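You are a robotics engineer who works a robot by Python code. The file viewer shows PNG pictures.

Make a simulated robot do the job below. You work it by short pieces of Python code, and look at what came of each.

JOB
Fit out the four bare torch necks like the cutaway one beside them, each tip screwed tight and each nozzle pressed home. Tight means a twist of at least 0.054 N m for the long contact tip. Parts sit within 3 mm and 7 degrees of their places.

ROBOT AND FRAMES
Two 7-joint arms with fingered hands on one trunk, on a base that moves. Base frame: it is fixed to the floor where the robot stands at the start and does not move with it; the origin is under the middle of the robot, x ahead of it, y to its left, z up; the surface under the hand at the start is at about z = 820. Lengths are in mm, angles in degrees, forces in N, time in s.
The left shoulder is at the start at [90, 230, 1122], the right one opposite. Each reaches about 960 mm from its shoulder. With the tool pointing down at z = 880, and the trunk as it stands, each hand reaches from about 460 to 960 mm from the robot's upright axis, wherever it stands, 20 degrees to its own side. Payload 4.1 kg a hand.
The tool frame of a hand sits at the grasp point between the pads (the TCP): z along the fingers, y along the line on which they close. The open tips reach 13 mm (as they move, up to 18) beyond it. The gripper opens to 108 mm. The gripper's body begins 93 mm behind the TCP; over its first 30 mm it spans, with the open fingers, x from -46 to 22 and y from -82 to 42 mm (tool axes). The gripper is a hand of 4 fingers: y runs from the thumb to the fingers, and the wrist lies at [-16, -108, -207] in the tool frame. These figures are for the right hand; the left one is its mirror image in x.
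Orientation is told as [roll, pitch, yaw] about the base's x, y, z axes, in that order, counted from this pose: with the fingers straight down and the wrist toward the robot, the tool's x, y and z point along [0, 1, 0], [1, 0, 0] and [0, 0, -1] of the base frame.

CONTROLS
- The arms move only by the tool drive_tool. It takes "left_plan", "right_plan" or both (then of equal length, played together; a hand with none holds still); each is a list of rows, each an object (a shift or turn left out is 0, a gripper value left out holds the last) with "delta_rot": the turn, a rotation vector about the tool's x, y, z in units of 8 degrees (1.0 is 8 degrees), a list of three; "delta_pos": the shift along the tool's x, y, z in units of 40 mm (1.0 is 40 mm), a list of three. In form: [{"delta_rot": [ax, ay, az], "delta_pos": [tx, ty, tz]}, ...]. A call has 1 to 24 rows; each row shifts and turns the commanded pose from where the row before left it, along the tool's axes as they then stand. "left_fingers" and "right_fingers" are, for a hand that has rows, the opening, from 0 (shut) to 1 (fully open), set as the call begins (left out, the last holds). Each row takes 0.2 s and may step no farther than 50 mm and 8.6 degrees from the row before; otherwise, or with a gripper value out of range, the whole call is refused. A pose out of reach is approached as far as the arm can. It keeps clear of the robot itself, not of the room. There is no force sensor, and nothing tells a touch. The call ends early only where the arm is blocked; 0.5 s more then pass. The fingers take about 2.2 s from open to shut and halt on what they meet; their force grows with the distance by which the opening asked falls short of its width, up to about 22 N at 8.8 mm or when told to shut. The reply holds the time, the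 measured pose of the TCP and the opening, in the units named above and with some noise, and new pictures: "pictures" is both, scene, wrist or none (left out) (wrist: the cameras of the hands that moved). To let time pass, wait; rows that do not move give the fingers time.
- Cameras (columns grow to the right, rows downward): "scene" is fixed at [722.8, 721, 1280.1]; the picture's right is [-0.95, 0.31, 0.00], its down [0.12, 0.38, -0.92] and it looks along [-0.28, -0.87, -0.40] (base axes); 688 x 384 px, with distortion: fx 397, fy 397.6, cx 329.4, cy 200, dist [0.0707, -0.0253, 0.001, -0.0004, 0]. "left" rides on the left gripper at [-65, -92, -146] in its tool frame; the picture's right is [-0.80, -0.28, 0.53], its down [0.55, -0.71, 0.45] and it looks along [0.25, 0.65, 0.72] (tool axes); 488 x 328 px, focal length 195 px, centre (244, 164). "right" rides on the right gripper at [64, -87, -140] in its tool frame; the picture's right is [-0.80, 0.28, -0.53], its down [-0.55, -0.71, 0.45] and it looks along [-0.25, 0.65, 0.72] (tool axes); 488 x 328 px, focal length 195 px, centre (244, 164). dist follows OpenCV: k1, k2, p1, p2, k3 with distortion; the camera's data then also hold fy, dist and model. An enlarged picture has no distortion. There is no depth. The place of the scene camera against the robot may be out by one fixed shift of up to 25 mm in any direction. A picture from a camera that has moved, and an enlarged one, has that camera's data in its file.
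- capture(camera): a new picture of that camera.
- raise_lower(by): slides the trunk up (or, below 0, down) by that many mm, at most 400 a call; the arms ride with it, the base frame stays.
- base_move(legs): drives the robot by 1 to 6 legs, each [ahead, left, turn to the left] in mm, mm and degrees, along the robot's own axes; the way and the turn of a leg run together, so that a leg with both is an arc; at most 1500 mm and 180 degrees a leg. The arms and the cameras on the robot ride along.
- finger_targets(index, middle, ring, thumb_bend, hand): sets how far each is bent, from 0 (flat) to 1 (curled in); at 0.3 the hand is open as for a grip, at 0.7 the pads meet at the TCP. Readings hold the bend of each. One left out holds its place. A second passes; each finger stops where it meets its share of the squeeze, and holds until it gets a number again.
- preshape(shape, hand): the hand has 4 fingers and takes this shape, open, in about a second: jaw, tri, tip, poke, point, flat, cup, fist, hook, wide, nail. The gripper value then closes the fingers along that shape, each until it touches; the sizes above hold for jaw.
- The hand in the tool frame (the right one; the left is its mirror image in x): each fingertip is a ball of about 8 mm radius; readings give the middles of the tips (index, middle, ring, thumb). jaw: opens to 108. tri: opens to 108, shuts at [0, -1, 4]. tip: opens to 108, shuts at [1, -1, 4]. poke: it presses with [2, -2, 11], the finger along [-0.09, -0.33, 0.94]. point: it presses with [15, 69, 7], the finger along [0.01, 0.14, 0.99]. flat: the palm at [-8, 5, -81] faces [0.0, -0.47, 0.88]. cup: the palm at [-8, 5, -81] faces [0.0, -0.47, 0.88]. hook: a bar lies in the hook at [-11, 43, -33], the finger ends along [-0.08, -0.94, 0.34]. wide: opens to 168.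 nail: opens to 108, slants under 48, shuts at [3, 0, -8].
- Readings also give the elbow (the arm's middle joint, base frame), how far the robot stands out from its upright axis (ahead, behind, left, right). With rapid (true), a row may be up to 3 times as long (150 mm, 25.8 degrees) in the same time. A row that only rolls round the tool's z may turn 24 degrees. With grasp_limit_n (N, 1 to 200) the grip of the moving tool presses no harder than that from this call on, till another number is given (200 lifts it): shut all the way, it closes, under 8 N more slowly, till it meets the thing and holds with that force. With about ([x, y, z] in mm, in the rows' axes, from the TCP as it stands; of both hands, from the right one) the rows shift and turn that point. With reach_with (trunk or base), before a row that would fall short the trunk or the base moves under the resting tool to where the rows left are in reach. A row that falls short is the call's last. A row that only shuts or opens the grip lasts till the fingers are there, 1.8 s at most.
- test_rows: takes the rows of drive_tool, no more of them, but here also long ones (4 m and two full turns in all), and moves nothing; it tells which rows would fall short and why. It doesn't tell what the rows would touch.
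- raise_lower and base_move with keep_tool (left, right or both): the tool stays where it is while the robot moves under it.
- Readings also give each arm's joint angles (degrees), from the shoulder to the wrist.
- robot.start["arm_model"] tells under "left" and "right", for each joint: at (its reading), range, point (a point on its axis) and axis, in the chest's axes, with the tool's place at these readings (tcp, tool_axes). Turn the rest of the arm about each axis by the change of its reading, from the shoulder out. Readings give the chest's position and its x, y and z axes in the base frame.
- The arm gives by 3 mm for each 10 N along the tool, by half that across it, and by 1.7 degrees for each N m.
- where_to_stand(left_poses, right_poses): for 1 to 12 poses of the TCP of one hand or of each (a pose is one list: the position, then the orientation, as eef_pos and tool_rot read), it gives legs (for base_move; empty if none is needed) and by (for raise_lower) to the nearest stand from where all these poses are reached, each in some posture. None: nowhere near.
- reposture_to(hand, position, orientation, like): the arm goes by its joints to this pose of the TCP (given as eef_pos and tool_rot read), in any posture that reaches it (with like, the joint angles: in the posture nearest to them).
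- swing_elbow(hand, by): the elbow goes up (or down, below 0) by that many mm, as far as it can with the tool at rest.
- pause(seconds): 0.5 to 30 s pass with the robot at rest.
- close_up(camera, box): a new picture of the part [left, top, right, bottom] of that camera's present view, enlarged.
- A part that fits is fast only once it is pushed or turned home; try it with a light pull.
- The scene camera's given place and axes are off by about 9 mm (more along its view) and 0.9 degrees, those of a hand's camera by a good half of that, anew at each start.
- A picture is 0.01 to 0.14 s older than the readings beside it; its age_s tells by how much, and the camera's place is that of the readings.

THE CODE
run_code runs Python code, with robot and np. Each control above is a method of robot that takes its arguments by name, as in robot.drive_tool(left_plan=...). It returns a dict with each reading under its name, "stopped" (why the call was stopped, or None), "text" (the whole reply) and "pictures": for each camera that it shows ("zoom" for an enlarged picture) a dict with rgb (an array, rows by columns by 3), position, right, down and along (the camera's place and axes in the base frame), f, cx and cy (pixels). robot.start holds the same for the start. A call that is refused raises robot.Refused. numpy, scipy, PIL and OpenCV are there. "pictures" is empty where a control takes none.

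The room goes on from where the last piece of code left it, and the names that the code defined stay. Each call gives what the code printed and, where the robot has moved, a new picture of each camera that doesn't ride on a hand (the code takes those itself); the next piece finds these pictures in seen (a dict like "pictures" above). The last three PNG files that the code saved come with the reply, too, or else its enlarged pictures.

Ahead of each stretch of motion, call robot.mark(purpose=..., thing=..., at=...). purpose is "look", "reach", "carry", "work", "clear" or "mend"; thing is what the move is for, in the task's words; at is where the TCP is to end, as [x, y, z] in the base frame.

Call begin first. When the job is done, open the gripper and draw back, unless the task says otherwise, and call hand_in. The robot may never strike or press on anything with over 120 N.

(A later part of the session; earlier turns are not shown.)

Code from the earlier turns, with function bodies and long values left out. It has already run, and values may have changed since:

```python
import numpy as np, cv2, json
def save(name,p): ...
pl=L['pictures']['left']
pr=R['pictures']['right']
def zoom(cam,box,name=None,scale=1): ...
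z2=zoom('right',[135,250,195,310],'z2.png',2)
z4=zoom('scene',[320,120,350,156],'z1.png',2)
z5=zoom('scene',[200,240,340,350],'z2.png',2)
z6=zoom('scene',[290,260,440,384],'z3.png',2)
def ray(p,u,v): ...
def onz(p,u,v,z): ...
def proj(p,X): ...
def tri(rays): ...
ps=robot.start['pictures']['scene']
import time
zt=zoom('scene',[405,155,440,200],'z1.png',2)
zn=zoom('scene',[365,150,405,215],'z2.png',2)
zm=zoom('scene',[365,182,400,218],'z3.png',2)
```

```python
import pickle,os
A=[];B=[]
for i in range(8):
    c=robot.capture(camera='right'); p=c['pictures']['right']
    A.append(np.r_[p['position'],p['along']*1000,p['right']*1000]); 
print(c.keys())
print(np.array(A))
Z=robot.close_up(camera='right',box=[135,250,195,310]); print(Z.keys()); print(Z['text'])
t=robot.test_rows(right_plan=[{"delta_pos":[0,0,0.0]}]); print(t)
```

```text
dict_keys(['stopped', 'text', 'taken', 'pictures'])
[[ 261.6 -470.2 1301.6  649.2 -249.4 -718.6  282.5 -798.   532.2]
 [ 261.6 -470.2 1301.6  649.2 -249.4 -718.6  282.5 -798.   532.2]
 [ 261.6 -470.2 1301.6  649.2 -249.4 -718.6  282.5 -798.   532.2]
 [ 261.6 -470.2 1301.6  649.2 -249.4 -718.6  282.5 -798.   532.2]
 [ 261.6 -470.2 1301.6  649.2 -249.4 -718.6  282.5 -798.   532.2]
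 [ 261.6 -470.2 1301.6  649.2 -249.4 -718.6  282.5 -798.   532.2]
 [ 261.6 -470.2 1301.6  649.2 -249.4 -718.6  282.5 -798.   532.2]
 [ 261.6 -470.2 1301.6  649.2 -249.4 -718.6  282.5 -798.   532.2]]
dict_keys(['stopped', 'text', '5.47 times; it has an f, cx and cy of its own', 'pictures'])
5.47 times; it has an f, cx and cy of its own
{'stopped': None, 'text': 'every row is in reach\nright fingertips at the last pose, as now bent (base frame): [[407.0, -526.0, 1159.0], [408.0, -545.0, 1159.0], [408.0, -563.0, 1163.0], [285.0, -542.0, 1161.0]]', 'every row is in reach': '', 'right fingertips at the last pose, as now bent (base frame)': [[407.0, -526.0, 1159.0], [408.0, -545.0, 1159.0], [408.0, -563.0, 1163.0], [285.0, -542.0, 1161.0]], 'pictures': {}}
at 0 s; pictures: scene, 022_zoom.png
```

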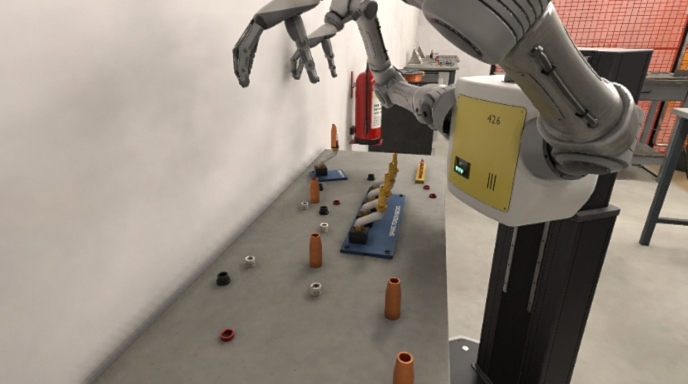

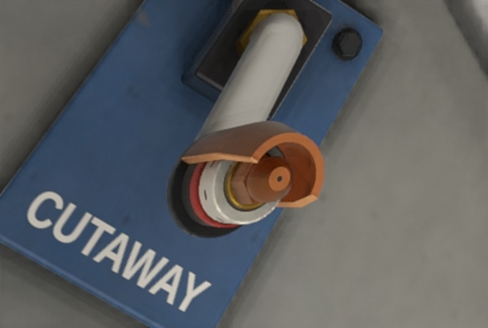

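```python
src=r'''
import numpy as np, cv2
from PIL import Image
from scipy.spatial.transform import Rotation as Rot
from scipy.optimize import least_squares
from scipy.ndimage import map_coordinates, gaussian_filter
def camR(p):
    M=np.array([p['right'],p['down'],p['along']],float).T
    U,_,Vt=np.linalg.svd(M); return U@Vt
class Cam:
    def __init__(s,p,corr=None):
        s.f=p['f'];s.cx=p['cx'];s.cy=p['cy'];R=camR(p);o=np.array(p['position'],float)
        if corr is not None:
            o=o+R@corr[:3]; R=R@Rot.from_rotvec(np.radians(corr[3:6])).as_matrix()
            if len(corr)>6: s.f=s.f*(1+corr[6]/100)
        s.R=R;s.o=o;s.p=p
    def proj(s,X):
        Y=(np.asarray(X,float)-s.o)@s.R
        return np.stack([s.cx+s.f*Y[...,0]/Y[...,2],s.cy+s.f*Y[...,1]/Y[...,2]],-1)
    def ray(s,u,v):
        d=s.R@np.array([(u-s.cx)/s.f,(v-s.cy)/s.f,1.]);return s.o,d/np.linalg.norm(d)
    def onz(s,u,v,z):
        o,d=s.ray(u,v);return o+d*(z-o[2])/d[2]
    def scale(s,X):
        return s.f/((np.asarray(X)-s.o)@s.R[:,2])
def inpoly(P,r,z):
    ins=np.zeros(r.shape,bool);n=len(P)
    for i in range(n):
        r1,z1=P[i];r2,z2=P[(i+1)%n]
        if z1==z2: continue
        c=((z1>z)!=(z2>z))&(r<(r2-r1)*(z-z1)/(z2-z1)+r1)
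        ins^=c
    return ins
def model_pts(P,circ,limbs,cl,nc=72):
    """edge points and tangents in part frame; cl camera place in part frame"""
    pts=[];tan=[];ids=[]
    a=np.linspace(0,2*np.pi,nc,endpoint=False)+np.arctan2(cl[1],cl[0])
    for k,i in enumerate(circ):
        r,z=P[i]
        pts.append(np.c_[r*np.cos(a),r*np.sin(a),np.full(nc,z)]);tan.append(np.c_[-np.sin(a),np.cos(a),0*a]);ids+= [k]*nc
    D=np.hypot(cl[0],cl[1]);a0=np.arctan2(cl[1],cl[0])
    for k,(i,j,n) in enumerate(limbs):
        (r1,z1),(r2,z2)=P[i],P[j]
        sl=(r2-r1)/(z2-z1); c=(r1+sl*(cl[2]-z1))/max(D,1e-6)
        t=np.linspace(0.1,0.9,n)
        for sg in (-1,1):
            an=a0+sg*np.arccos(np.clip(c,-1,1))
            r=r1+(r2-r1)*t;z=z1+(z2-z1)*t
            pts.append(np.c_[r*np.cos(an),r*np.sin(an),z]);
            T=np.array([sl*np.cos(an),sl*np.sin(an),1]);tan.append(np.tile(T/np.linalg.norm(T),(n,1)));ids+=[(100+k) if abs(c)<1 else -1]*n
    return np.vstack(pts),np.vstack(tan),np.array(ids)
def visible(Ps,pts,cl,L=90):
    d=cl-pts;d/=np.linalg.norm(d,axis=1)[:,None]
    t=np.r_[np.arange(0.35,6,0.25),np.arange(6,L,0.6)]
    Q=pts[:,None,:]+d[:,None,:]*t[None,:,None]
    r=np.hypot(Q[...,0],Q[...,1])+0.01;h=np.zeros(len(pts),bool)
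    for P in Ps: h|=inpoly(P,r,Q[...,2]).any(1)
    return ~h
def prep(p,sig=1.0):
    k='_f%.1f'%sig
    if k not in p:
        im=np.asarray(p['rgb']).astype(np.float32)
        p[k]=gaussian_filter(im,(sig,sig,0))
    return p[k]
def search(im,uv,nrm,w,step=0.5,prior=None):
    s=np.arange(-w-step,w+step*1.01,step)
    Q=uv[:,None,:]+nrm[:,None,:]*s[None,:,None]
    prof=np.stack([map_coordinates(im[...,c],[Q[...,1]+PIX,Q[...,0]+PIX],order=1,mode='nearest') for c in range(3)],-1)
    g=np.linalg.norm(prof[:,2:]-prof[:,:-2],axis=-1)/(2*step);s=s[1:-1]
    gw=g*np.exp(-0.5*(s/(prior or w*0.9))**2)
    pk=np.zeros_like(g,bool);pk[:,1:-1]=(g[:,1:-1]>=g[:,:-2])&(g[:,1:-1]>=g[:,2:])
    i=np.argmax(gw*pk,1);i=np.clip(i,1,len(s)-2);k=np.arange(len(i))
    a,b,c=g[k,i-1],g[k,i],g[k,i+1];den=a-2*b+c
    off=np.where(np.abs(den)>1e-6,0.5*(a-c)/np.where(np.abs(den)>1e-6,den,1),0)
    H,W=im.shape[:2]
    ok=pk[k,i]&(uv[:,0]>2)&(uv[:,0]<W-3)&(uv[:,1]>2)&(uv[:,1]<H-3)
    return s[i]+np.clip(off,-1,1)*step,b*ok
PIX=-0.5
def tiltR(t): return Rot.from_rotvec([np.radians(t[0]),np.radians(t[1]),0]).as_matrix()
def edges(M,cam,X,R=None,dims=None):
    R=np.eye(3) if R is None else R
    P=M['prof'](dims if dims is not None else M['dims'])
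    cl=R.T@(cam.o-X)
    pts,tan,ids=model_pts(P,M['circ'],M['limbs'],cl)
    return P,cl,pts@R.T+X,tan@R.T,ids,pts
def fit(M,views,X0,free='xyz',tilt=None,fdims=(),ws=(2.0,1.0,0.5,0.35),gmin=2.5,masks=None,dims=None,zsig=None,tsig=None):
    """views: list of Cam; ws search half-widths in mm"""
    X=np.array(X0,float);dims=dict(dims or M['dims']);tl=np.array(tilt if tilt is not None else [0,0.],float)
    fi=['xyz'.index(c) for c in free if c in 'xyz'];ft='t' in free
    tl0=tl.copy()
    def unpack(v):
        Y=X.copy();Y[fi]=v[:len(fi)];k=len(fi);t=tl
        if ft: t=v[k:k+2];k+=2
        d=dict(dims)
        for j,n in enumerate(fdims): d[n]=v[k+j]
        return Y,t,d
    for w in ws:
        obs=[]
        for vi,cam in enumerate(views):
            P,cl,W,T,ids,loc=edges(M,cam,X,tiltR(tl),dims)
            vis=visible([P]+M.get('occ',[]),loc,cl)&(ids>=0)
            uv=cam.proj(W);t2=cam.proj(W+T*0.05)-uv;t2/=np.linalg.norm(t2,axis=1)[:,None]+1e-12
            n=np.c_[-t2[:,1],t2[:,0]];sc=cam.scale(X)
            s,g=search(prep(cam.p),uv,n,max(w*sc,1.5))
            ok=vis&(g>gmin)
            if masks is not None and masks[vi] is not None: ok&=masks[vi](uv,loc,ids)
            obs.append((cam,ok,uv+n*s[:,None],n,np.minimum(g,15)/15,sc,vis))
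        def res(v):
            Y,t,d=unpack(v);out=[]
            for cam,ok,q,n,g,sc,vis in obs:
                W=edges(M,cam,Y,tiltR(t),d)[2]
                out.append((((cam.proj(W)-q)*n).sum(1)*np.sqrt(g))[ok]/sc)
            if zsig is not None: out.append([0.1*(Y[2]-X0[2])/zsig])
            if tsig is not None and ft: out.append(0.1*(t-tl0)/tsig)
            return np.concatenate(out)
        v0=np.r_[X[fi],tl if ft else [],[dims[n] for n in fdims]]
        r=least_squares(res,v0,loss='cauchy',f_scale=max(w/4,0.1))
        X,tl,dims=unpack(r.x)
    return dict(X=X,tilt=tl,dims=dims,rms=float(np.sqrt(np.mean(r.fun**2))),n=[int(o[1].sum()) for o in obs],nvis=[int(o[6].sum()) for o in obs],obs=obs,M=M)
def coarse(M,cam,X0,rng=12,step=0.7,R=None,mask=None):
    """shift across the view that best lays the model on edges"""
    P,cl,W,T,ids,loc=edges(M,cam,np.array(X0,float),R)
    vis=visible([P]+M.get('occ',[]),loc,cl)&(ids>=0)
    uv=cam.proj(W);t2=cam.proj(W+T*0.05)-uv;t2/=np.linalg.norm(t2,axis=1)[:,None]+1e-12
    n=np.c_[-t2[:,1],t2[:,0]];sc=cam.scale(X0)
    if mask is not None: vis&=mask(uv,loc,ids)
    uv=uv[vis];n=n[vis]
    im=prep(cam.p,max(1.0,round(0.35*sc,1)));gy,gx=np.gradient(im,axis=(0,1));H,Wd=im.shape[:2]
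    s=np.arange(-rng,rng+1e-6,step)*sc;best=(-1,0,0)
    for dy in s:
        U=np.clip(np.round(uv[None,:,0]+s[:,None]+PIX).astype(int),0,Wd-1);V=np.clip(np.round(uv[None,:,1]+dy+PIX+0*s[:,None]).astype(int),0,H-1)
        a=np.linalg.norm(gx[V,U]*n[None,:,0,None]+gy[V,U]*n[None,:,1,None],axis=-1)
        b=np.linalg.norm(-gx[V,U]*n[None,:,1,None]+gy[V,U]*n[None,:,0,None],axis=-1)
        sco=(np.sqrt(a)-np.sqrt(b)).mean(1);i=np.argmax(sco)
        if sco[i]>best[0]: best=(sco[i],s[i],dy)
    c=cam.proj(X0)+best[1:]
    return c,best[0]
def overlay(fits,cam,center=None,half=None,size=420):
    im=np.asarray(cam.p['rgb']).astype(np.uint8)
    f=fits[0];P=np.array(f['M']['prof'](f['dims']))
    c=cam.proj(f['X']+[0,0,(P[:,1].max()+P[:,1].min())/2] if center is None else center);sc=cam.scale(f['X'])
    h=(half or max(20,0.65*np.ptp(P[:,1])))*sc;k=size/(2*h)
    A=np.array([[k,0,size/2-k*c[0]],[0,k,size/2-k*c[1]]]);A2=A.copy();A2[:,2]+=-k*PIX+PIX
    out=cv2.warpAffine(im,A2,(size,size),flags=cv2.INTER_CUBIC)
    for f in fits:
        P,cl,W,T,ids,loc=edges(f['M'],cam,f['X'],tiltR(f['tilt']),f['dims'])
        vis=visible([P]+f['M'].get('occ',[]),loc,cl)&(ids>=0)
        for q in cam.proj(W[vis])@A[:,:2].T+A[:,2]+PIX:
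            cv2.circle(out,(int(q[0]*16),int(q[1]*16)),14,f.get('col',(0,255,0)),-1,cv2.LINE_AA,4)
    return out
def sheet(ims,name,cols=4,labels=None):
    ims=[i.copy() for i in ims]
    if labels:
        for i,l in zip(ims,labels): cv2.putText(i,str(l),(5,18),0,0.55,(255,255,0),1,cv2.LINE_AA)
    cols=min(cols,len(ims))
    while len(ims)%cols: ims.append(np.zeros_like(ims[0]))
    Image.fromarray(np.vstack([np.hstack(ims[i:i+cols]) for i in range(0,len(ims),cols)])).save(name)
MOD={}
MOD['W']=dict(dims=dict(ro=9.5,ri=6.3,h=17.),prof=lambda d:[(d['ri'],0),(d['ro'],0),(d['ro'],d['h']),(d['ri'],d['h'])],circ=[1,2,3],limbs=[(1,2,12)])
MOD['R']=dict(dims=dict(ro=10,ri=7.6,h=7.5),prof=lambda d:[(d['ri'],0),(d['ro'],0),(d['ro'],d['h']),(d['ri'],d['h'])],circ=[0,1,2,3],limbs=[(1,2,6)])
MOD['K']=dict(dims=dict(rf=13,ro=10,ri=7.6,hf=5,h=17.),prof=lambda d:[(d['ri'],0),(d['rf'],0),(d['rf'],d['hf']),(d['ro'],d['hf']),(d['ro'],d['h']),(d['ri'],d['h'])],circ=[1,2,4,5],limbs=[(1,2,4),(3,4,9)])
MOD['N']=dict(dims=dict(ro=13,rt=9,ri=7,hc=46,h=72.),prof=lambda d:[(10.3,0),(d['ro'],0),(d['ro'],d['hc']),(d['rt'],d['h']),(d['ri'],d['h']),(10.3,d['hc'])],circ=[1,3,4],limbs=[(1,2,24),(2,3,14)])
# post: origin at the top face
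MOD['P']=dict(dims=dict(r1=5.8,rh=3.6,h1=18,r2=7.1,h2=42,rc=12,hc=6),prof=lambda d:[(0,-12),(d['rh'],-12),(d['rh'],0),(d['r1'],0),(d['r1'],-d['h1']),(d['r2'],-d['h1']),(d['r2'],-d['h2']),(d['rc'],-d['h2']),(d['rc'],-d['h2']-d['hc']),(0,-d['h2']-d['hc'])],circ=[2,3,4,6,7,8],limbs=[(3,4,14),(5,6,16),(7,8,4)])
'''
open('vis.py','w').write(src); exec(src)
def zat(cam,p0,X,hw=None):
    c=proj(p0,X)
    if cam=='scene':
        Y=np.asarray(X)-p0['position']; y=np.array([Y@p0['right'],Y@p0['down'],Y@p0['along']])
        c=cv2.projectPoints(y[None],np.zeros(3),np.zeros(3),np.array([[p0['f'],0,p0['cx']],[0,p0['fy'],p0['cy']],[0,0,1]]),p0['dist'])[0][0,0]
        hw=hw or (57,32)
    else: hw=hw or (40,27)
    H,W=p0['rgb'].shape[:2]
    c=np.clip(c,hw,[W-hw[0],H-hw[1]])
    return robot.close_up(camera=cam,box=[int(round(v)) for v in (c[0]-hw[0],c[1]-hw[1],c[0]+hw[0],c[1]+hw[1])])['pictures']['zoom']
init={'scene':dict(N1=(314.5,201,820),N2=(316,264,820),N3=(393,315,820),W1=(304,208,820),W2=(324,230,820),W3=(250,264,820),W4=(316,293,820),K1=(321,189,820),K2=(323.5,213,820),K3=(223,281,820),K4=(371,179,820),R1=(336,204,820),R2=(227,337,820),R3=(427,188,820),R4=(433,197,820)),
'right':{k:(u/2,v/2,820) for k,(u,v) in dict(K3=(120,80),W3=(114,117),W2=(44,253),K2=(123,328),W1=(197,323),R1=(127,396),K1=(259,443),N1=(205,372)).items()},
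'left':{k:(u/2,v/2,820) for k,(u,v) in dict(K3=(601,417),W3=(652,438),R2=(505,467),W4=(593,579),W2=(891,587),N2=(692,575)).items()}}
P0={'scene':ps,'right':pr,'left':pl}
ZZ={}
for cam in init:
    for k,(u,v,z) in init[cam].items():
        X=onz(P0[cam],u,v,z); h=36 if k[0]=='N' else 8
        ZZ[cam,k]=(zat(cam,P0[cam],X+[0,0,h]),X)
print(len(ZZ))
```

```text
29
at 0 s; pictures: 051_zoom.png, 052_zoom.png, 053_zoom.png
```

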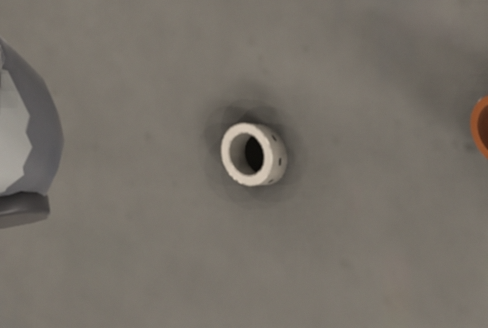

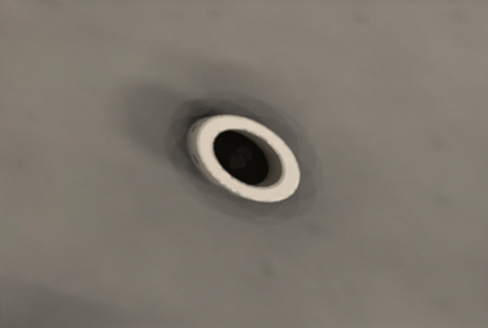

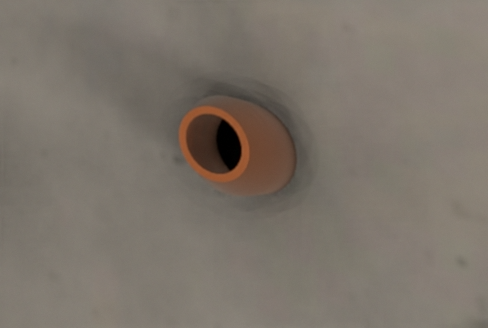

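```python
F0={};ims=[];lab=[]
for (cam,k),(p,X) in ZZ.items():
    c=Cam(p);M=MOD[k[0]]
    X=c.onz(*c.proj(X),805)
    uv,s=coarse(M,c,X,rng=8)
    f=fit(M,[c],c.onz(*uv,805),free='xy',fdims=tuple(M['dims']))
    F0[cam,k]=f
    print(cam,k,f['X'],{a:round(float(b),2) for a,b in f['dims'].items()},round(f['rms'],2),f['n'],f['nvis'])
    ims.append(overlay([f],c,size=300));lab.append(cam+k)
sheet(ims[:15],'a.png',5,lab[:15]);sheet(ims[15:],'b.png',5,lab[15:])
```

```text
scene N1 [ 436.49 -310.11  805.  ] {'ro': 13.49, 'rt': 10.12, 'ri': 7.14, 'hc': 43.48, 'h': 71.15} 0.2 [250] [257]
scene N2 [525.98  12.83 805.  ] {'ro': 13.84, 'rt': 7.54, 'ri': 7.54, 'hc': 51.31, 'h': 72.25} 0.16 [232] [257]
scene N3 [441.46 210.4  805.  ] {'ro': 13.96, 'rt': 7.66, 'ri': 7.66, 'hc': 51.94, 'h': 72.96} 0.16 [199] [257]
scene W1 [ 476.13 -272.74  805.  ] {'ro': 9.79, 'ri': 6.29, 'h': 16.73} 0.18 [199] [205]
scene W2 [ 463.45 -128.93  805.  ] {'ro': 9.74, 'ri': 6.61, 'h': 17.03} 0.12 [193] [205]
scene W3 [660.5  -28.66 805.  ] {'ro': 9.81, 'ri': 6.62, 'h': 17.02} 0.15 [202] [205]
scene W4 [553.4  109.08 805.  ] {'ro': 9.82, 'ri': 6.69, 'h': 17.26} 0.11 [203] [205]
scene K1 [ 396.8  -396.47  805.  ] {'rf': 12.79, 'ro': 9.83, 'ri': 7.43, 'hf': 4.79, 'h': 17.47} 0.24 [138] [258]
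scene K2 [ 434.28 -227.96  805.  ] {'rf': 13.61, 'ro': 10.64, 'ri': 7.79, 'hf': 4.9, 'h': 17.05} 0.18 [233] [258]
scene K3 [720.12  15.08 805.  ] {'rf': 13.77, 'ro': 10.8, 'ri': 8.01, 'hf': 6.22, 'h': 17.11} 0.12 [217] [258]
scene K4 [ 206.02 -429.32  805.  ] {'rf': 13.43, 'ro': 10.57, 'ri': 7.54, 'hf': 4.74, 'h': 16.84} 0.21 [227] [258]
scene R1 [ 380.2  -276.66  805.  ] {'ro': 10.57, 'ri': 7.87, 'h': 7.31} 0.21 [174] [193]
scene R2 [724.67 175.35 805.  ] {'ro': 10.86, 'ri': 8.17, 'h': 7.2} 0.09 [208] [218]
scene R3 [  70.53 -301.54  805.  ] {'ro': 10.59, 'ri': 7.74, 'h': 7.26} 0.28 [175] [193]
scene R4 [  88.41 -234.9   805.  ] {'ro': 10.65, 'ri': 7.89, 'h': 7.33} 0.23 [170] [193]
right K3 [699.75 -20.53 805.  ] {'rf': 13.53, 'ro': 10.67, 'ri': 7.93, 'hf': 6.32, 'h': 16.83} 0.15 [232] [258]
right W3 [641.83 -63.92 805.  ] {'ro': 9.77, 'ri': 6.58, 'h': 16.69} 0.12 [205] [205]
right W2 [ 447.25 -165.65  805.  ] {'ro': 9.8, 'ri': 6.62, 'h': 16.73} 0.09 [199] [205]
right K2 [ 417.46 -268.24  805.  ] {'rf': 13.73, 'ro': 10.85, 'ri': 8.13, 'hf': 4.47, 'h': 16.86} 0.12 [230] [256]
right W1 [ 459.43 -313.77  805.  ] {'ro': 9.81, 'ri': 6.66, 'h': 16.89} 0.11 [205] [205]
right R1 [ 364.45 -316.72  805.  ] {'ro': 10.93, 'ri': 8.28, 'h': 0.0} 0.1 [290] [300]
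right K1 [ 379.52 -443.51  805.  ] {'rf': 12.43, 'ro': 9.53, 'ri': 7.31, 'hf': 2.97, 'h': 17.53} 0.19 [138] [262]
right N1 [ 418.71 -354.72  805.  ] {'ro': 13.7, 'rt': 8.81, 'ri': 6.79, 'hc': 47.68, 'h': 70.11} 0.15 [158] [255]
left K3 [698.09   8.13 805.  ] {'rf': 12.88, 'ro': 10.15, 'ri': 7.25, 'hf': 8.4, 'h': 20.13} 0.23 [167] [258]
left W3 [637.76 -39.14 805.  ] {'ro': 10.35, 'ri': 6.97, 'h': 17.77} 0.15 [192] [203]
left R2 [706.13 180.32 805.  ] {'ro': 9.96, 'ri': 7.21, 'h': 4.68} 0.28 [132] [224]
left W4 [527.68 108.71 805.  ] {'ro': 10.37, 'ri': 7.02, 'h': 17.69} 0.13 [187] [203]
left W2 [ 431.31 -147.01  805.  ] {'ro': 10.4, 'ri': 7.01, 'h': 16.03} 0.09 [195] [203]
left N2 [498.14   4.33 805.  ] {'ro': 13.91, 'rt': 9.35, 'ri': 7.03, 'hc': 29.6, 'h': 71.82} 0.18 [134] [253]
at 0 s; pictures: a.png, b.png
```

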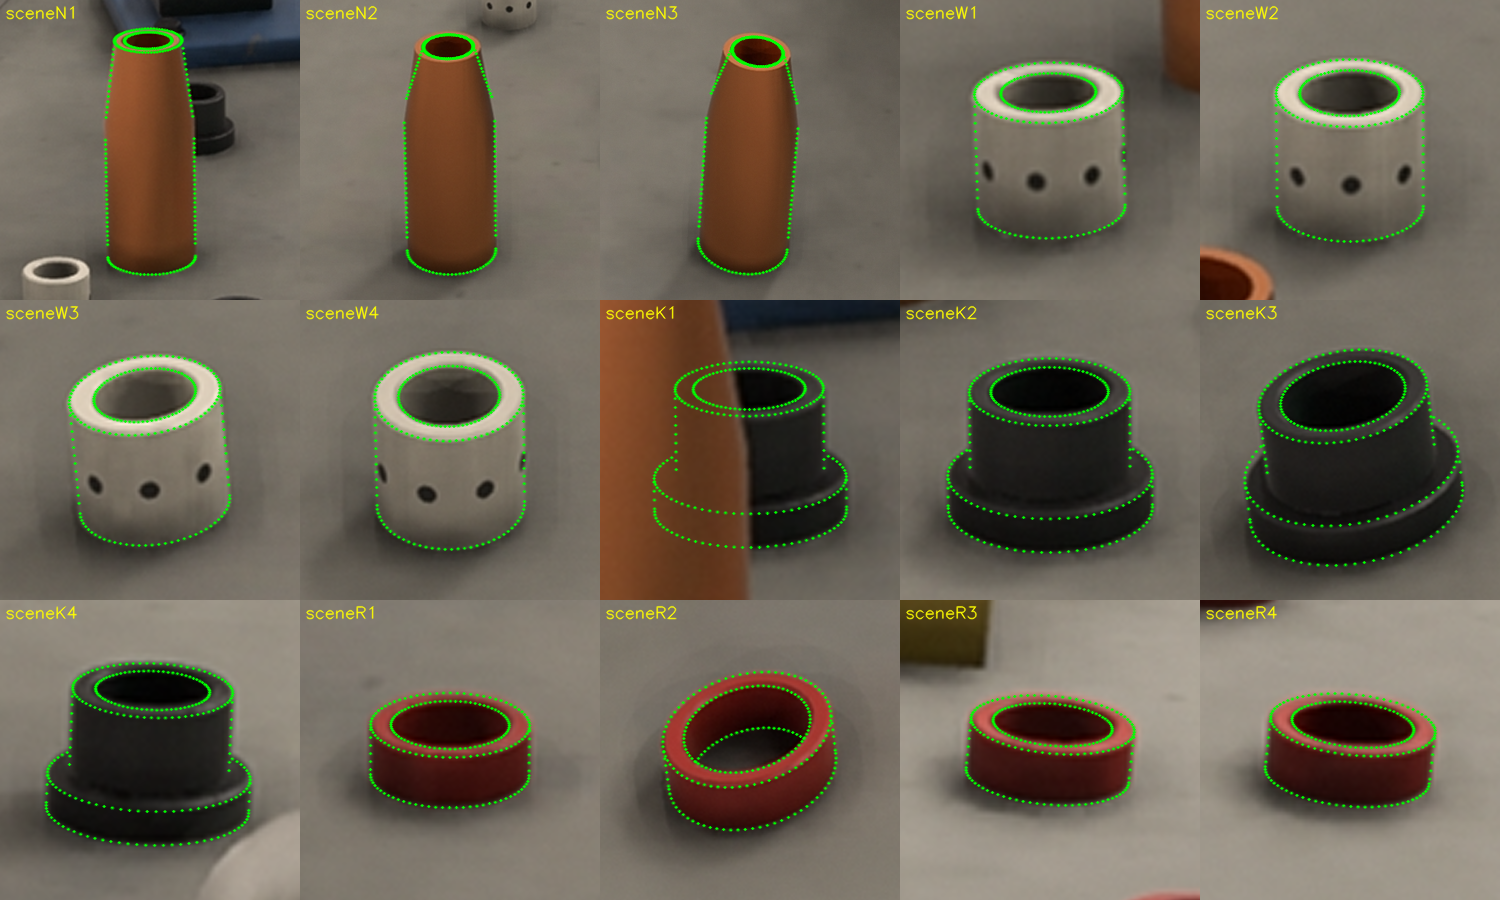

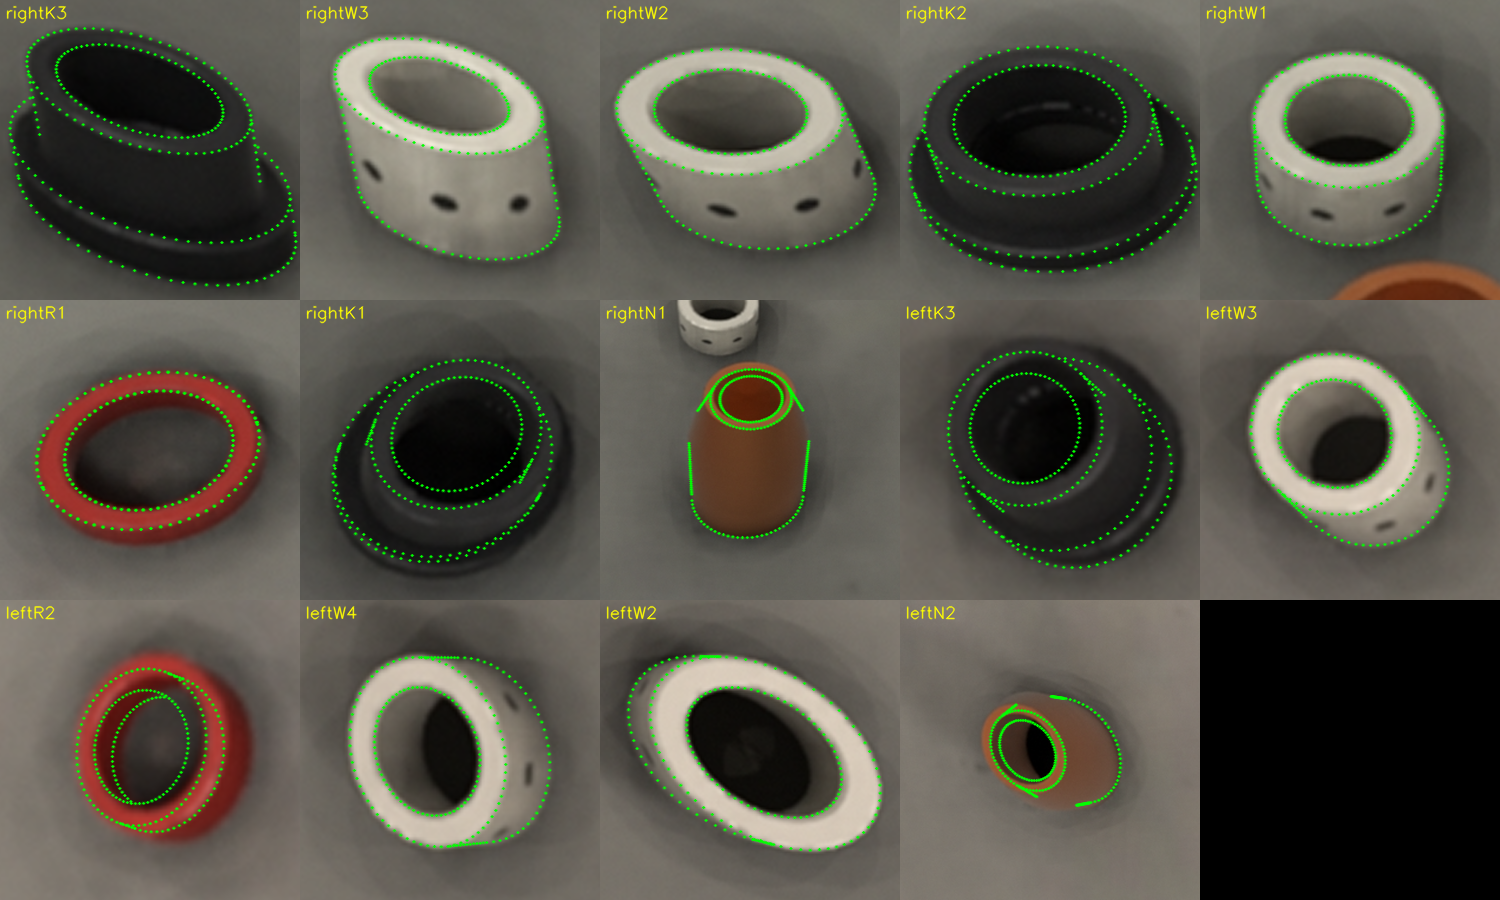

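```python
MOD['W']['dims']=dict(ro=9.8,ri=6.62,h=16.9)
MOD['R']['dims']=dict(ro=10.75,ri=8.05,h=7.25)
MOD['K']['dims']=dict(rf=13.7,ro=10.75,ri=8.0,hf=5.0,h=17.0)
MOD['N']['dims']=dict(ro=13.8,rt=10.1,ri=7.6,hc=47,h=72.3)
ims=[];lab=[];OBS=[]
for (cam,k),(p,X) in ZZ.items():
    if (cam,k)==('scene','K1'): continue
    c=Cam(p);M=MOD[k[0]]
    z=835 if cam=='left' else 805
    X=c.onz(*c.proj(X),z)
    uv,s=coarse(M,c,X,rng=9)
    f=fit(M,[c],c.onz(*uv,z),free='xyz',ws=(1.2,0.8,0.5,0.35))
    F0[cam,k]=f
    print(cam,k,f['X'],round(f['rms'],2),f['n'],f['nvis'])
    ims.append(overlay([f],c,size=250));lab.append(cam+k)
sheet(ims,'a.png',7,lab)
```

```text
scene N1 [ 431.89 -327.22  797.18] 0.22 [254] [257]
scene N2 [525.74  12.06 804.45] 0.17 [244] [257]
scene N3 [443.87 214.91 809.14] 0.17 [209] [257]
scene W1 [ 474.74 -278.64  802.13] 0.17 [198] [205]
scene W2 [ 462.87 -130.76  804.14] 0.13 [195] [205]
scene W3 [660.69 -26.57 806.38] 0.15 [203] [205]
scene W4 [554.85 114.33 809.24] 0.13 [203] [205]
scene K2 [ 432.62 -233.43  802.27] 0.2 [227] [258]
scene K3 [720.13  19.21 807.77] 0.12 [231] [258]
scene K4 [ 197.85 -447.48  797.53] 0.23 [218] [258]
scene R1 [ 375.44 -290.54  798.52] 0.23 [178] [196]
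scene R2 [724.65 180.51 809.41] 0.1 [209] [218]
scene R3 [  60.24 -317.62  797.6 ] 0.3 [175] [193]
scene R4 [  83.22 -242.72  801.23] 0.25 [170] [193]
right K3 [704.09 -16.07 800.07] 0.16 [240] [258]
right W3 [644.14 -61.46 801.9 ] 0.12 [204] [205]
right W2 [ 447.65 -165.    803.83] 0.1 [199] [205]
right K2 [ 416.7  -269.25  807.28] 0.14 [224] [256]
right W1 [ 459.16 -313.98  805.64] 0.12 [205] [205]
right R1 [ 362.4  -319.83  807.89] 0.13 [212] [224]
right K1 [ 378.18 -445.18  809.53] 0.14 [228] [270]
right N1 [ 419.27 -354.25  803.47] 0.17 [182] [255]
left K3 [687.33   2.8  834.01] 0.17 [237] [258]
left W3 [629.11 -40.95 833.53] 0.14 [191] [203]
left R2 [693.91 165.89 830.45] 0.17 [215] [224]
left W4 [524.52  98.55 835.51] 0.12 [186] [203]
left W2 [ 433.51 -142.94  834.04] 0.1 [191] [203]
left N2 [497.95   2.72 819.67] 0.2 [175] [253]
at 0 s; pictures: a.png
```

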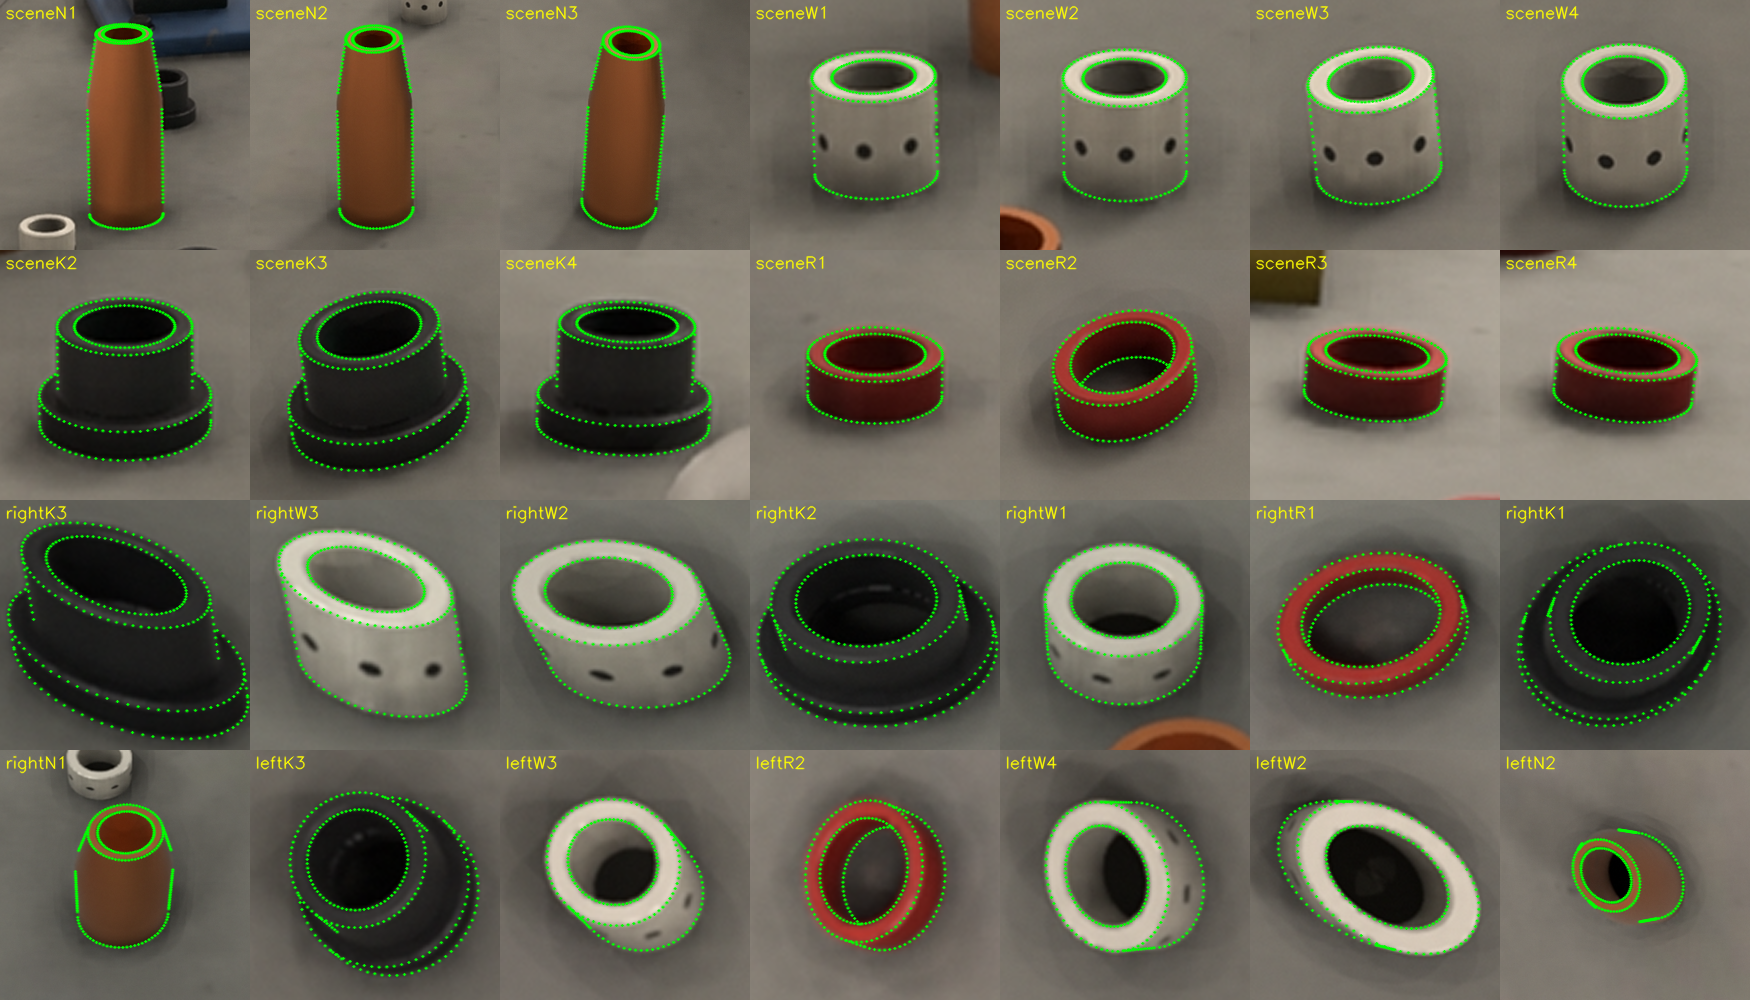

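```python
HH={'W':16.9,'R':7.25,'K':17,'N':72.3}
ob=[]
for (cam,k),f in F0.items():
    if (cam,k) in [('scene','K1'),('left','N2')]: continue
    p=ZZ[cam,k][0];c=Cam(p);Xm=f['X']+[0,0,HH[k[0]]/2]
    Y=(Xm-c.o)@c.R; ob.append((cam,k,p,Y))
names=sorted({o[1] for o in ob})
def ba(v,full=False):
    cor={'scene':v[0:6],'left':v[6:12],'right':v[12:18]};zt=v[18];s=v[19]
    P={n:np.r_[v[20+2*i:22+2*i],zt+s*HH[n[0]]/2] for i,n in enumerate(names)}
    r=[]
    for cam,k,p,Y in ob:
        c=Cam(p,cor[cam]);Q=(P[k]-c.o)@c.R
        d=np.linalg.norm(Y);e=Q/np.linalg.norm(Q)-Y/d
        r+=list(e*d/0.25); r.append((np.linalg.norm(Q)-s*d)/(0.006*d))
    r+=list(v[0:3]/[14,14,20])+list(v[3:6]/0.6)
    for o in (6,12): r+=list(v[o:o+3]/[3,3,7])+list(v[o+3:o+6]/0.4)
    r.append((zt-820)/10)
    if full: return cor,zt,s,P
    return np.array(r)
v0=np.r_[np.zeros(18),815,1,np.concatenate([[f['X'][:2] for (c,k),f in F0.items() if k==n][-1] for n in names])]
r=least_squares(ba,v0);cor,zt,s,PP=ba(r.x,True)
print(cor,zt,s,r.cost);print(r.fun)
for k in PP: print(k,PP[k])
```

```text
{'scene': array([16.31,  2.  , -5.71,  1.02, -0.22,  0.33]), 'left': array([ 2.8 , -1.58, 10.01,  0.48, -0.3 , -0.39]), 'right': array([ -0.45,  -1.99, -17.78,   0.4 ,  -0.17,   0.57])} 810.5735085567323 1.0224986952292967 29.72701247167504
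[ 0.54 -2.56 -0.04 -1.18 -0.   -0.09  0.01 -1.04  0.01 -0.06  0.01 -0.75  0.29  1.54 -0.01  0.07 -0.72  1.   -0.08 -0.19  0.2   0.5  -0.04  0.02 -0.17  0.31
 -0.08  0.07 -0.24 -0.09 -0.   -0.08  0.57 -0.47  0.24  0.32  0.   -0.04 -0.   -0.42 -0.56  0.73  0.01 -1.16  0.12 -0.59  0.23 -0.21  0.01 -0.12 -0.01 -1.35
  0.   -0.05 -0.   -0.53  0.07 -0.24 -0.09 -0.18  0.2   0.02  0.2   0.14 -0.26  0.18 -0.26 -0.   -0.16  0.15 -0.14  0.76  0.45  0.38  0.34  0.1  -0.16  0.62
 -0.25  0.65 -0.    0.02 -0.01  0.82 -0.09 -1.19  0.03 -0.89 -0.35 -0.38  0.18  1.97  0.1   0.05 -0.06  1.61 -0.49 -0.09  0.05  0.63  0.25  0.11 -0.14  1.73
  0.39  0.08 -0.46  1.15  1.17  0.14 -0.29  1.7  -0.36  0.55  0.93 -0.53  1.43  1.21 -0.76 -0.98 -0.15 -0.66 -2.54  0.99 -0.43  1.42 -0.94]
K1 [ 374.33 -433.66  819.26]
K2 [ 414.17 -253.03  819.26]
K3 [707.49   3.87 819.26]
K4 [ 175.52 -469.66  819.26]
N1 [ 415.16 -341.61  847.54]
N2 [510.12   2.69 847.54]
N3 [426.19 207.88 847.54]
R1 [ 358.15 -304.97  814.28]
R2 [712.04 170.69 814.28]
R3 [  38.67 -331.68  814.28]
R4 [  58.78 -260.37  814.28]
W1 [ 456.98 -299.86  819.21]
W2 [ 445.3  -147.39  819.21]
W3 [646.9  -41.66 819.21]
W4 [538.54 102.11 819.21]
at 0 s; pictures: none, as the robot has not moved
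```

```python
sc_=1.0225
for m in 'WRKN': MOD[m]['dims']={k:v*sc_ for k,v in MOD[m]['dims'].items()}
cs=Cam(z4,cor['scene']);cr=Cam(z2,cor['right'])
Xc,e=tri([cs.ray(686/2,96/2),cr.ray(574/2,341/2)]);print('nozzle top',Xc,e)
Xw,e=tri([cs.ray(686.5/2,316/2),cr.ray(497/2,376/2)]);print('white top',Xw,e)
def zon(c,u,v,xy):
    o,d=c.ray(u,v);t=((xy-o[:2])@d[:2])/(d[:2]@d[:2]);return o+t*d
for n,(u,v) in dict(post_top=(687,306),tiptop=(687,122),hex_top=(687,204),white_bot=(687,416),red_bot=(687,467),flange_top=(687,546),flange_bot=(687,577),collar_bot=(687,618)).items():
    print(n,zon(cs,u/2,v/2,Xc[:2]))
zp=zon(cs,687/2,306/2,Xc[:2])[2]
cn=Cam(zn,cor['scene'])
posts=[cn.onz(u/2,v/2,zp) for u,v in [(806,42),(763,153),(715,282),(658,434)]]
print(np.array(posts),np.linalg.norm(np.diff(posts,axis=0),axis=1))
ct=Cam(zt if isinstance(zt,dict) else zoom('scene',[405,155,440,200]),cor['scene'])
ZT=810.6
hb=[ct.onz(u/2,v/2,ZT) for u,v in [(564,480),(710,490)]];print(hb,np.linalg.norm(hb[0]-hb[1]))
ht=zon(ct,568/2,423/2,hb[0][:2]);print('holder top',ht)
t0=ct.onz(648/2,385/2,ht[2]);tt=zon(ct,659/2,254/2,t0[:2]);print(t0,tt, zon(ct,653/2,316/2,t0[:2]))
tips=[ct.onz(u/2,v/2,tt[2]) for u,v in [(659,254),(668,186),(677,123),(686,64)]];print(np.array(tips))
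cS=Cam(z6,cor['scene']);print('N4',cS.onz(936/2,602/2,ZT+74))
MOD['P']['dims']=dict(r1=6.2,rh=3.8,h1=19,r2=7.6,h2=43,rc=12.7,hc=6.5)
c=Cam(zm,cor['scene']);f=fit(MOD['P'],[c],posts[3],free='xy',fdims=tuple(MOD['P']['dims']),ws=(1.2,0.8,0.5,0.35));print(f['X'],f['dims'],f['rms'])
sheet([overlay([f],c,size=700)],'a.png')
```

```text
nozzle top [ 285.25 -538.27  996.68] [0.444017511940675, 0.4440175119403307]
white top [ 283.31 -539.51  960.58] [0.9840380668854202, 0.9840380668855555]
post_top [ 284.72 -538.1   962.79]
tiptop [ 284.69 -538.08  992.44]
hex_top [ 284.7  -538.09  979.29]
white_bot [ 284.75 -538.1   944.82]
red_bot [ 284.76 -538.11  936.43]
flange_top [ 284.77 -538.11  923.35]
flange_bot [ 284.78 -538.12  918.19]
collar_bot [ 284.79 -538.12  911.35]
[[ 196.7  -259.88  962.79]
 [ 246.13 -181.88  962.79]
 [ 294.89 -104.19  962.79]
 [ 343.53  -26.85  962.79]] [92.35 91.73 91.35]
[array([  49.82, -386.05,  810.6 ]), array([  25.36, -371.69,  810.6 ])] 28.355966651088906
holder top [  49.92 -386.11  822.63]
[  23.65 -400.95  822.63] [  23.69 -400.97  850.33] [  23.8  -401.04  837.26]
[[  23.69 -400.97  850.33]
 [  -0.33 -439.45  850.33]
 [ -24.04 -477.17  850.33]
 [ -47.62 -514.46  850.33]]
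N4 [492.07 372.01 884.6 ]
[343.63 -26.38 962.79] {'r1': np.float64(6.617538257194459), 'rh': np.float64(4.066930320264704), 'h1': np.float64(20.07390885914207), 'r2': np.float64(8.005060411279995), 'h2': np.float64(43.63699241412606), 'rc': np.float64(13.174934134474652), 'hc': np.float64(7.226754041100007)} 0.10043146495228376
at 0 s; pictures: a.png
```

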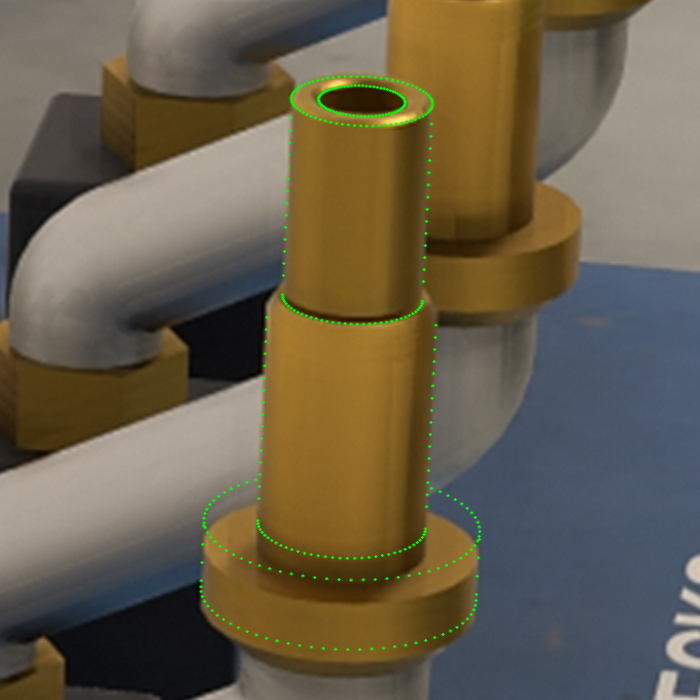

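```python
AM=robot.start['arm_model']
def fk(h,q,pts=False):
    m=AM[h];T=np.eye(4);PT=[];AX=[]
    for i in range(7):
        a=np.array(m['axis'][i]);p=np.array(m['point'][i])
        PT.append(T[:3,:3]@p+T[:3,3]);AX.append(T[:3,:3]@a)
        Ri=Rot.from_rotvec(a/np.linalg.norm(a)*np.radians(q[i]-m['at'][i])).as_matrix()
        Ti=np.eye(4);Ti[:3,:3]=Ri;Ti[:3,3]=p-Ri@p;T=T@Ti
    P=T[:3,:3]@np.array(m['tcp'])+T[:3,3];R=T[:3,:3]@np.array(m['tool_axes']).T
    return (P,R,np.array(PT),np.array(AX)) if pts else (P,R)
R0=np.array([[0,1,0],[1,0,0],[0,0,-1.]]).T
def toolR(rpy): return Rot.from_euler('xyz',rpy,degrees=True).as_matrix()@R0
def rpyof(R): return Rot.from_matrix(R@R0.T).as_euler('xyz',degrees=True)
def ik(h,P,R,q0,it=60):
    rg=np.array(AM[h]['range']);lo,hi=rg[:,0]+3,rg[:,1]-3;q=np.array(q0,float);mid=rg.mean(1);hw=(rg[:,1]-rg[:,0])/2
    for k in range(it):
        p,r,PT,AX=fk(h,q,True)
        e=np.r_[(P-p)/200,Rot.from_matrix(R@r.T).as_rotvec()]
        J=np.vstack([np.cross(AX,p-PT).T/200,AX.T])
        Jp=J.T@np.linalg.inv(J@J.T+1e-3*np.eye(6))
        g=-((q-mid)/hw)**5*0.15*(k<it-10)
        dq=Jp@e+(np.eye(7)-Jp@J)@g
        dq*=min(1,0.25/(np.abs(dq).max()+1e-9));q=np.clip(q+np.degrees(dq),lo,hi)
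    p,r=fk(h,q);return q,np.linalg.norm(P-p)+200*np.linalg.norm(Rot.from_matrix(R@r.T).as_rotvec())
wv=np.array([np.cos(np.radians(-32.2)),np.sin(np.radians(-32.2)),0]);uv_=np.array([-wv[1],wv[0],0])
MAP={k:np.r_[v[:2],ZT] for k,v in PP.items()};MAP['N4']=np.array([492,372,ZT])
for i in range(4): MAP['P%d'%(i+1)]=posts[i];MAP['T%d'%(i+1)]=tips[i]
for k,v in MAP.items(): print(k,round(v@wv),round(v@uv_),end=' | ')
print()
qR=np.array(AM['right']['at']);qL=np.array(AM['left']['at'])
def yawrange(h,P,q0,y0=0):
    qs,e=ik(h,P,toolR([0,0,y0]),q0,120)
    if e>2: return None
    out=[]
    for sg in (-1,1):
        q=qs;y=y0
        while abs(y)<260:
            q2,e=ik(h,P,toolR([0,0,y+sg*10]),q,25)
            if e>2: break
            q=q2;y+=sg*10
        out.append(y)
    return out,np.round(qs)
t=time.time()
for w0 in (-180,-280):
  for zc in (1094,1250):
    print('stand',w0,zc)
    for k,dz in (('P1',15),('P4',15),('R4',12),('T4',-15),('K1',15)):
        X=MAP[k];P=np.array([X@wv-w0,X@uv_-20,X[2]+dz-zc])
        print('  ',k,yawrange('right',P,qR))
print(time.time()-t)
```

```text
K1 548 -167 | K2 485 7 | K3 597 380 | K4 399 -304 | N1 533 -68 | N2 430 274 | N3 250 403 | R1 466 -67 | R2 512 524 | R3 209 -260 | R4 188 -189 | W1 546 -10 | W2 455 113 | W3 570 309 | W4 401 373 | N4 218 577 | P1 305 -115 | T1 234 -327 | P2 305 -23 | T2 234 -372 | P3 305 69 | T3 234 -417 | P4 305 160 | T4 234 -461 | 
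stand -180 1094
   P1 None
   P4 None
   R4 None
   T4 ([-10, 220], array([-27.,  70.,  19., 139.,  53., -66.,  36.]))
   K1 None
stand -180 1250
   P1 None
   P4 None
   R4 ([-90, 0], array([-10.,  35., -42., 141., -11., -85.,  50.]))
   T4 ([-250, 230], array([-22.,  50.,   2., 127.,  35., -60.,  23.]))
   K1 None
stand -280 1094
   P1 None
   P4 None
   R4 None
   T4 ([-110, 210], array([ -4.,  87.,  -9., 127.,  54., -54.,  47.]))
   K1 None
stand -280 1250
   P1 None
   P4 None
   R4 ([-90, 260], array([ 13.,  47., -53., 131.,   3., -81.,  68.]))
   T4 ([-80, 200], array([ -5.,  61., -14., 115.,  36., -54.,  34.]))
   K1 None
5.83376669883728
at 0 s; pictures: none, as the robot has not moved
```

```python
def skew(a): return np.array([[0,-a[2],a[1]],[a[2],0,-a[0]],[-a[1],a[0],0]])
_K={h:[(skew(np.array(a)/np.linalg.norm(a)),np.array(a)/np.linalg.norm(a),np.array(p)) for a,p in zip(AM[h]['axis'],AM[h]['point'])] for h in AM}
def fk(h,q,pts=False):
    m=AM[h];R=np.eye(3);t=np.zeros(3);PT=[];AX=[]
    for i,(K,a,p) in enumerate(_K[h]):
        PT.append(R@p+t);AX.append(R@a);th=np.radians(q[i]-m['at'][i])
        Ri=np.eye(3)+np.sin(th)*K+(1-np.cos(th))*K@K
        t=t+R@(p-Ri@p);R=R@Ri
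    P=R@np.array(m['tcp'])+t;R=R@np.array(m['tool_axes']).T
    return (P,R,np.array(PT),np.array(AX)) if pts else (P,R)
def ik(h,P,R,q0,wm=0.03):
    rg=np.array(AM[h]['range']);lo,hi=rg[:,0]+2,rg[:,1]-2;mid=rg.mean(1);hw=(rg[:,1]-rg[:,0])/2
    def f(q):
        p,r=fk(h,q);return np.r_[(p-P)/200,Rot.from_matrix(r@R.T).as_rotvec(),wm*((q-mid)/hw)**3]
    def J(q):
        p,r,PT,AX=fk(h,q,True);return np.vstack([np.radians(np.vstack([np.cross(AX,p-PT).T/200,AX.T])),np.diag(wm*3*((q-mid)/hw)**2/hw)])
    r=least_squares(f,np.clip(q0,lo+.1,hi-.1),J,bounds=(lo,hi),max_nfev=60)
    return r.x,200*np.linalg.norm(r.fun[:6])
print(ik('right',*fk('right',qR+5),qR))
def yawrange(h,P,q0,y0=0):
    qs,e=ik(h,P,toolR([0,0,y0]),q0)
    if e>2: return None,np.round(qs),e
    out=[]
    for sg in (-1,1):
        q=qs;y=y0
        while abs(y)<260:
            q2,e=ik(h,P,toolR([0,0,y+sg*10]),q)
            if e>2 or np.abs(q2-q).max()>40: break
            q=q2;y+=sg*10
        out.append(y)
    return out,np.round(qs)
t=time.time()
for w0 in (-180,-280):
  for zc in (1094,1250,1400):
    print('stand',w0,zc)
    for k,dz in (('P1',15),('P4',15),('R4',12),('T4',-15),('K1',15)):
        X=MAP[k];P=np.array([X@wv-w0,X@uv_-20,X[2]+dz-zc])
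        print('  ',k,yawrange('right',P,qR))
print(time.time()-t)
Rp=[list(map(float,np.r_[MAP[k]+[0,0,15],0,0,-32])) for k in ('K1','K4','R4','R3','T4','P1','P4','W1','N1')]
Lp=[list(map(float,np.r_[MAP[k]+[0,0,15],0,0,-32])) for k in ('K3','R2','N4','N3','W2','P1','P4')]
print(robot.where_to_stand(left_poses=Lp,right_poses=Rp)['text'])
```

```text
(array([-24.14,  91.47,  87.4 , 129.39, 108.24, -96.99,  33.37]), np.float64(0.15062442200910858))
stand -180 1094
   P1 (None, array([-64., 145.,  74., 142.,  65., -65., 103.]), np.float64(9.600680304331226))
   P4 (None, array([-64., 145.,  75., 142.,  52., -38., 117.]), np.float64(202.89982998122974))
   R4 (None, array([-60., 145.,  12., 142., -19., -36., 153.]), np.float64(62.291338225165674))
   T4 ([-100, 220], array([-30.,  73.,  19., 139.,  52., -63.,  38.]))
   K1 (None, array([-64., 145.,  40., 115.,  29., -22., 115.]), np.float64(143.00039989474095))
stand -180 1250
   P1 (None, array([  31.,   34.,  -46.,  142.,   17., -113.,   68.]), np.float64(3.4516488719835197))
   P4 (None, array([-64., 145.,  53., 142.,  25., -28., 131.]), np.float64(261.0357488359343))
   R4 ([-90, 70], array([-16.,  23., -34., 140., -12., -85.,  36.]))
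   T4 ([-110, 260], array([-13.,  91., -39., 122.,   4., -29.,  84.]))
   K1 ([-110, 100], array([ 48.,  40., -64.,  88.,  27., -61.,  66.]))
stand -180 1400
   P1 ([-80, 260], array([ 23.,  40., -62., 128.,   3., -89.,  75.]))
   P4 ([-60, 260], array([ 66.,  11., -97., 105.,  26., -92., 117.]))
   R4 ([-130, 260], array([ -8.,  40., -55., 116., -20., -61.,  70.]))
   T4 ([-140, 260], array([-16.,  57., -27., 104.,  15., -32.,  45.]))
   K1 ([-70, 70], array([ 38.,  25., -58.,  62.,  15., -45.,  59.]))
stand -280 1094
   P1 (None, array([-64., 145.,  67., 130.,  61., -52.,  97.]), np.float64(34.67734447375881))
   P4 (None, array([-64., 145.,  71., 136.,  45., -35., 117.]), np.float64(226.88026513912706))
   R4 (None, array([  17.,  -21.,    0.,  139.,  -25., -113.,  -14.]), np.float64(7.018975125920502))
   T4 ([-120, 210], array([  1.,  97., -21., 127.,  51., -43.,  55.]))
   K1 (None, array([-64., 145.,  41., 108.,  29., -17., 114.]), np.float64(209.3753493933255))
stand -280 1250
   P1 (None, array([-64., 145.,  41., 130.,  26., -32., 121.]), np.float64(99.39027442738418))
   P4 (None, array([-64., 145.,  55., 137.,  28., -29., 128.]), np.float64(285.1853343531162))
   R4 ([-90, 260], array([ 12.,  47., -52., 131.,   3., -81.,  67.]))
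   T4 ([-120, 210], array([  2.,  77., -35., 114.,  31., -40.,  55.]))
   K1 ([-60, 50], array([ 56.,  28., -60.,  59.,  36., -51.,  51.]))
stand -280 1400
   P1 ([-80, 240], array([ 42.,  44., -71., 115.,  16., -76.,  83.]))
   P4 ([-90, 150], array([ 65.,  11., -89.,  90.,  26., -82., 102.]))
   R4 ([-140, 260], array([  2.,  36., -50., 107.,  -9., -60.,  63.]))
   T4 ([-200, 190], array([ -1.,  54., -31.,  94.,  25., -35.,  38.]))
   K1 (None, array([  62.,   10., -119.,   20.,   79.,  -15.,   57.]), np.float64(9.535770001326286))
13.088345050811768
legs: [[0.0, 0.0, -30.0]]
by: 300.0
at 0 s; pictures: scene
```

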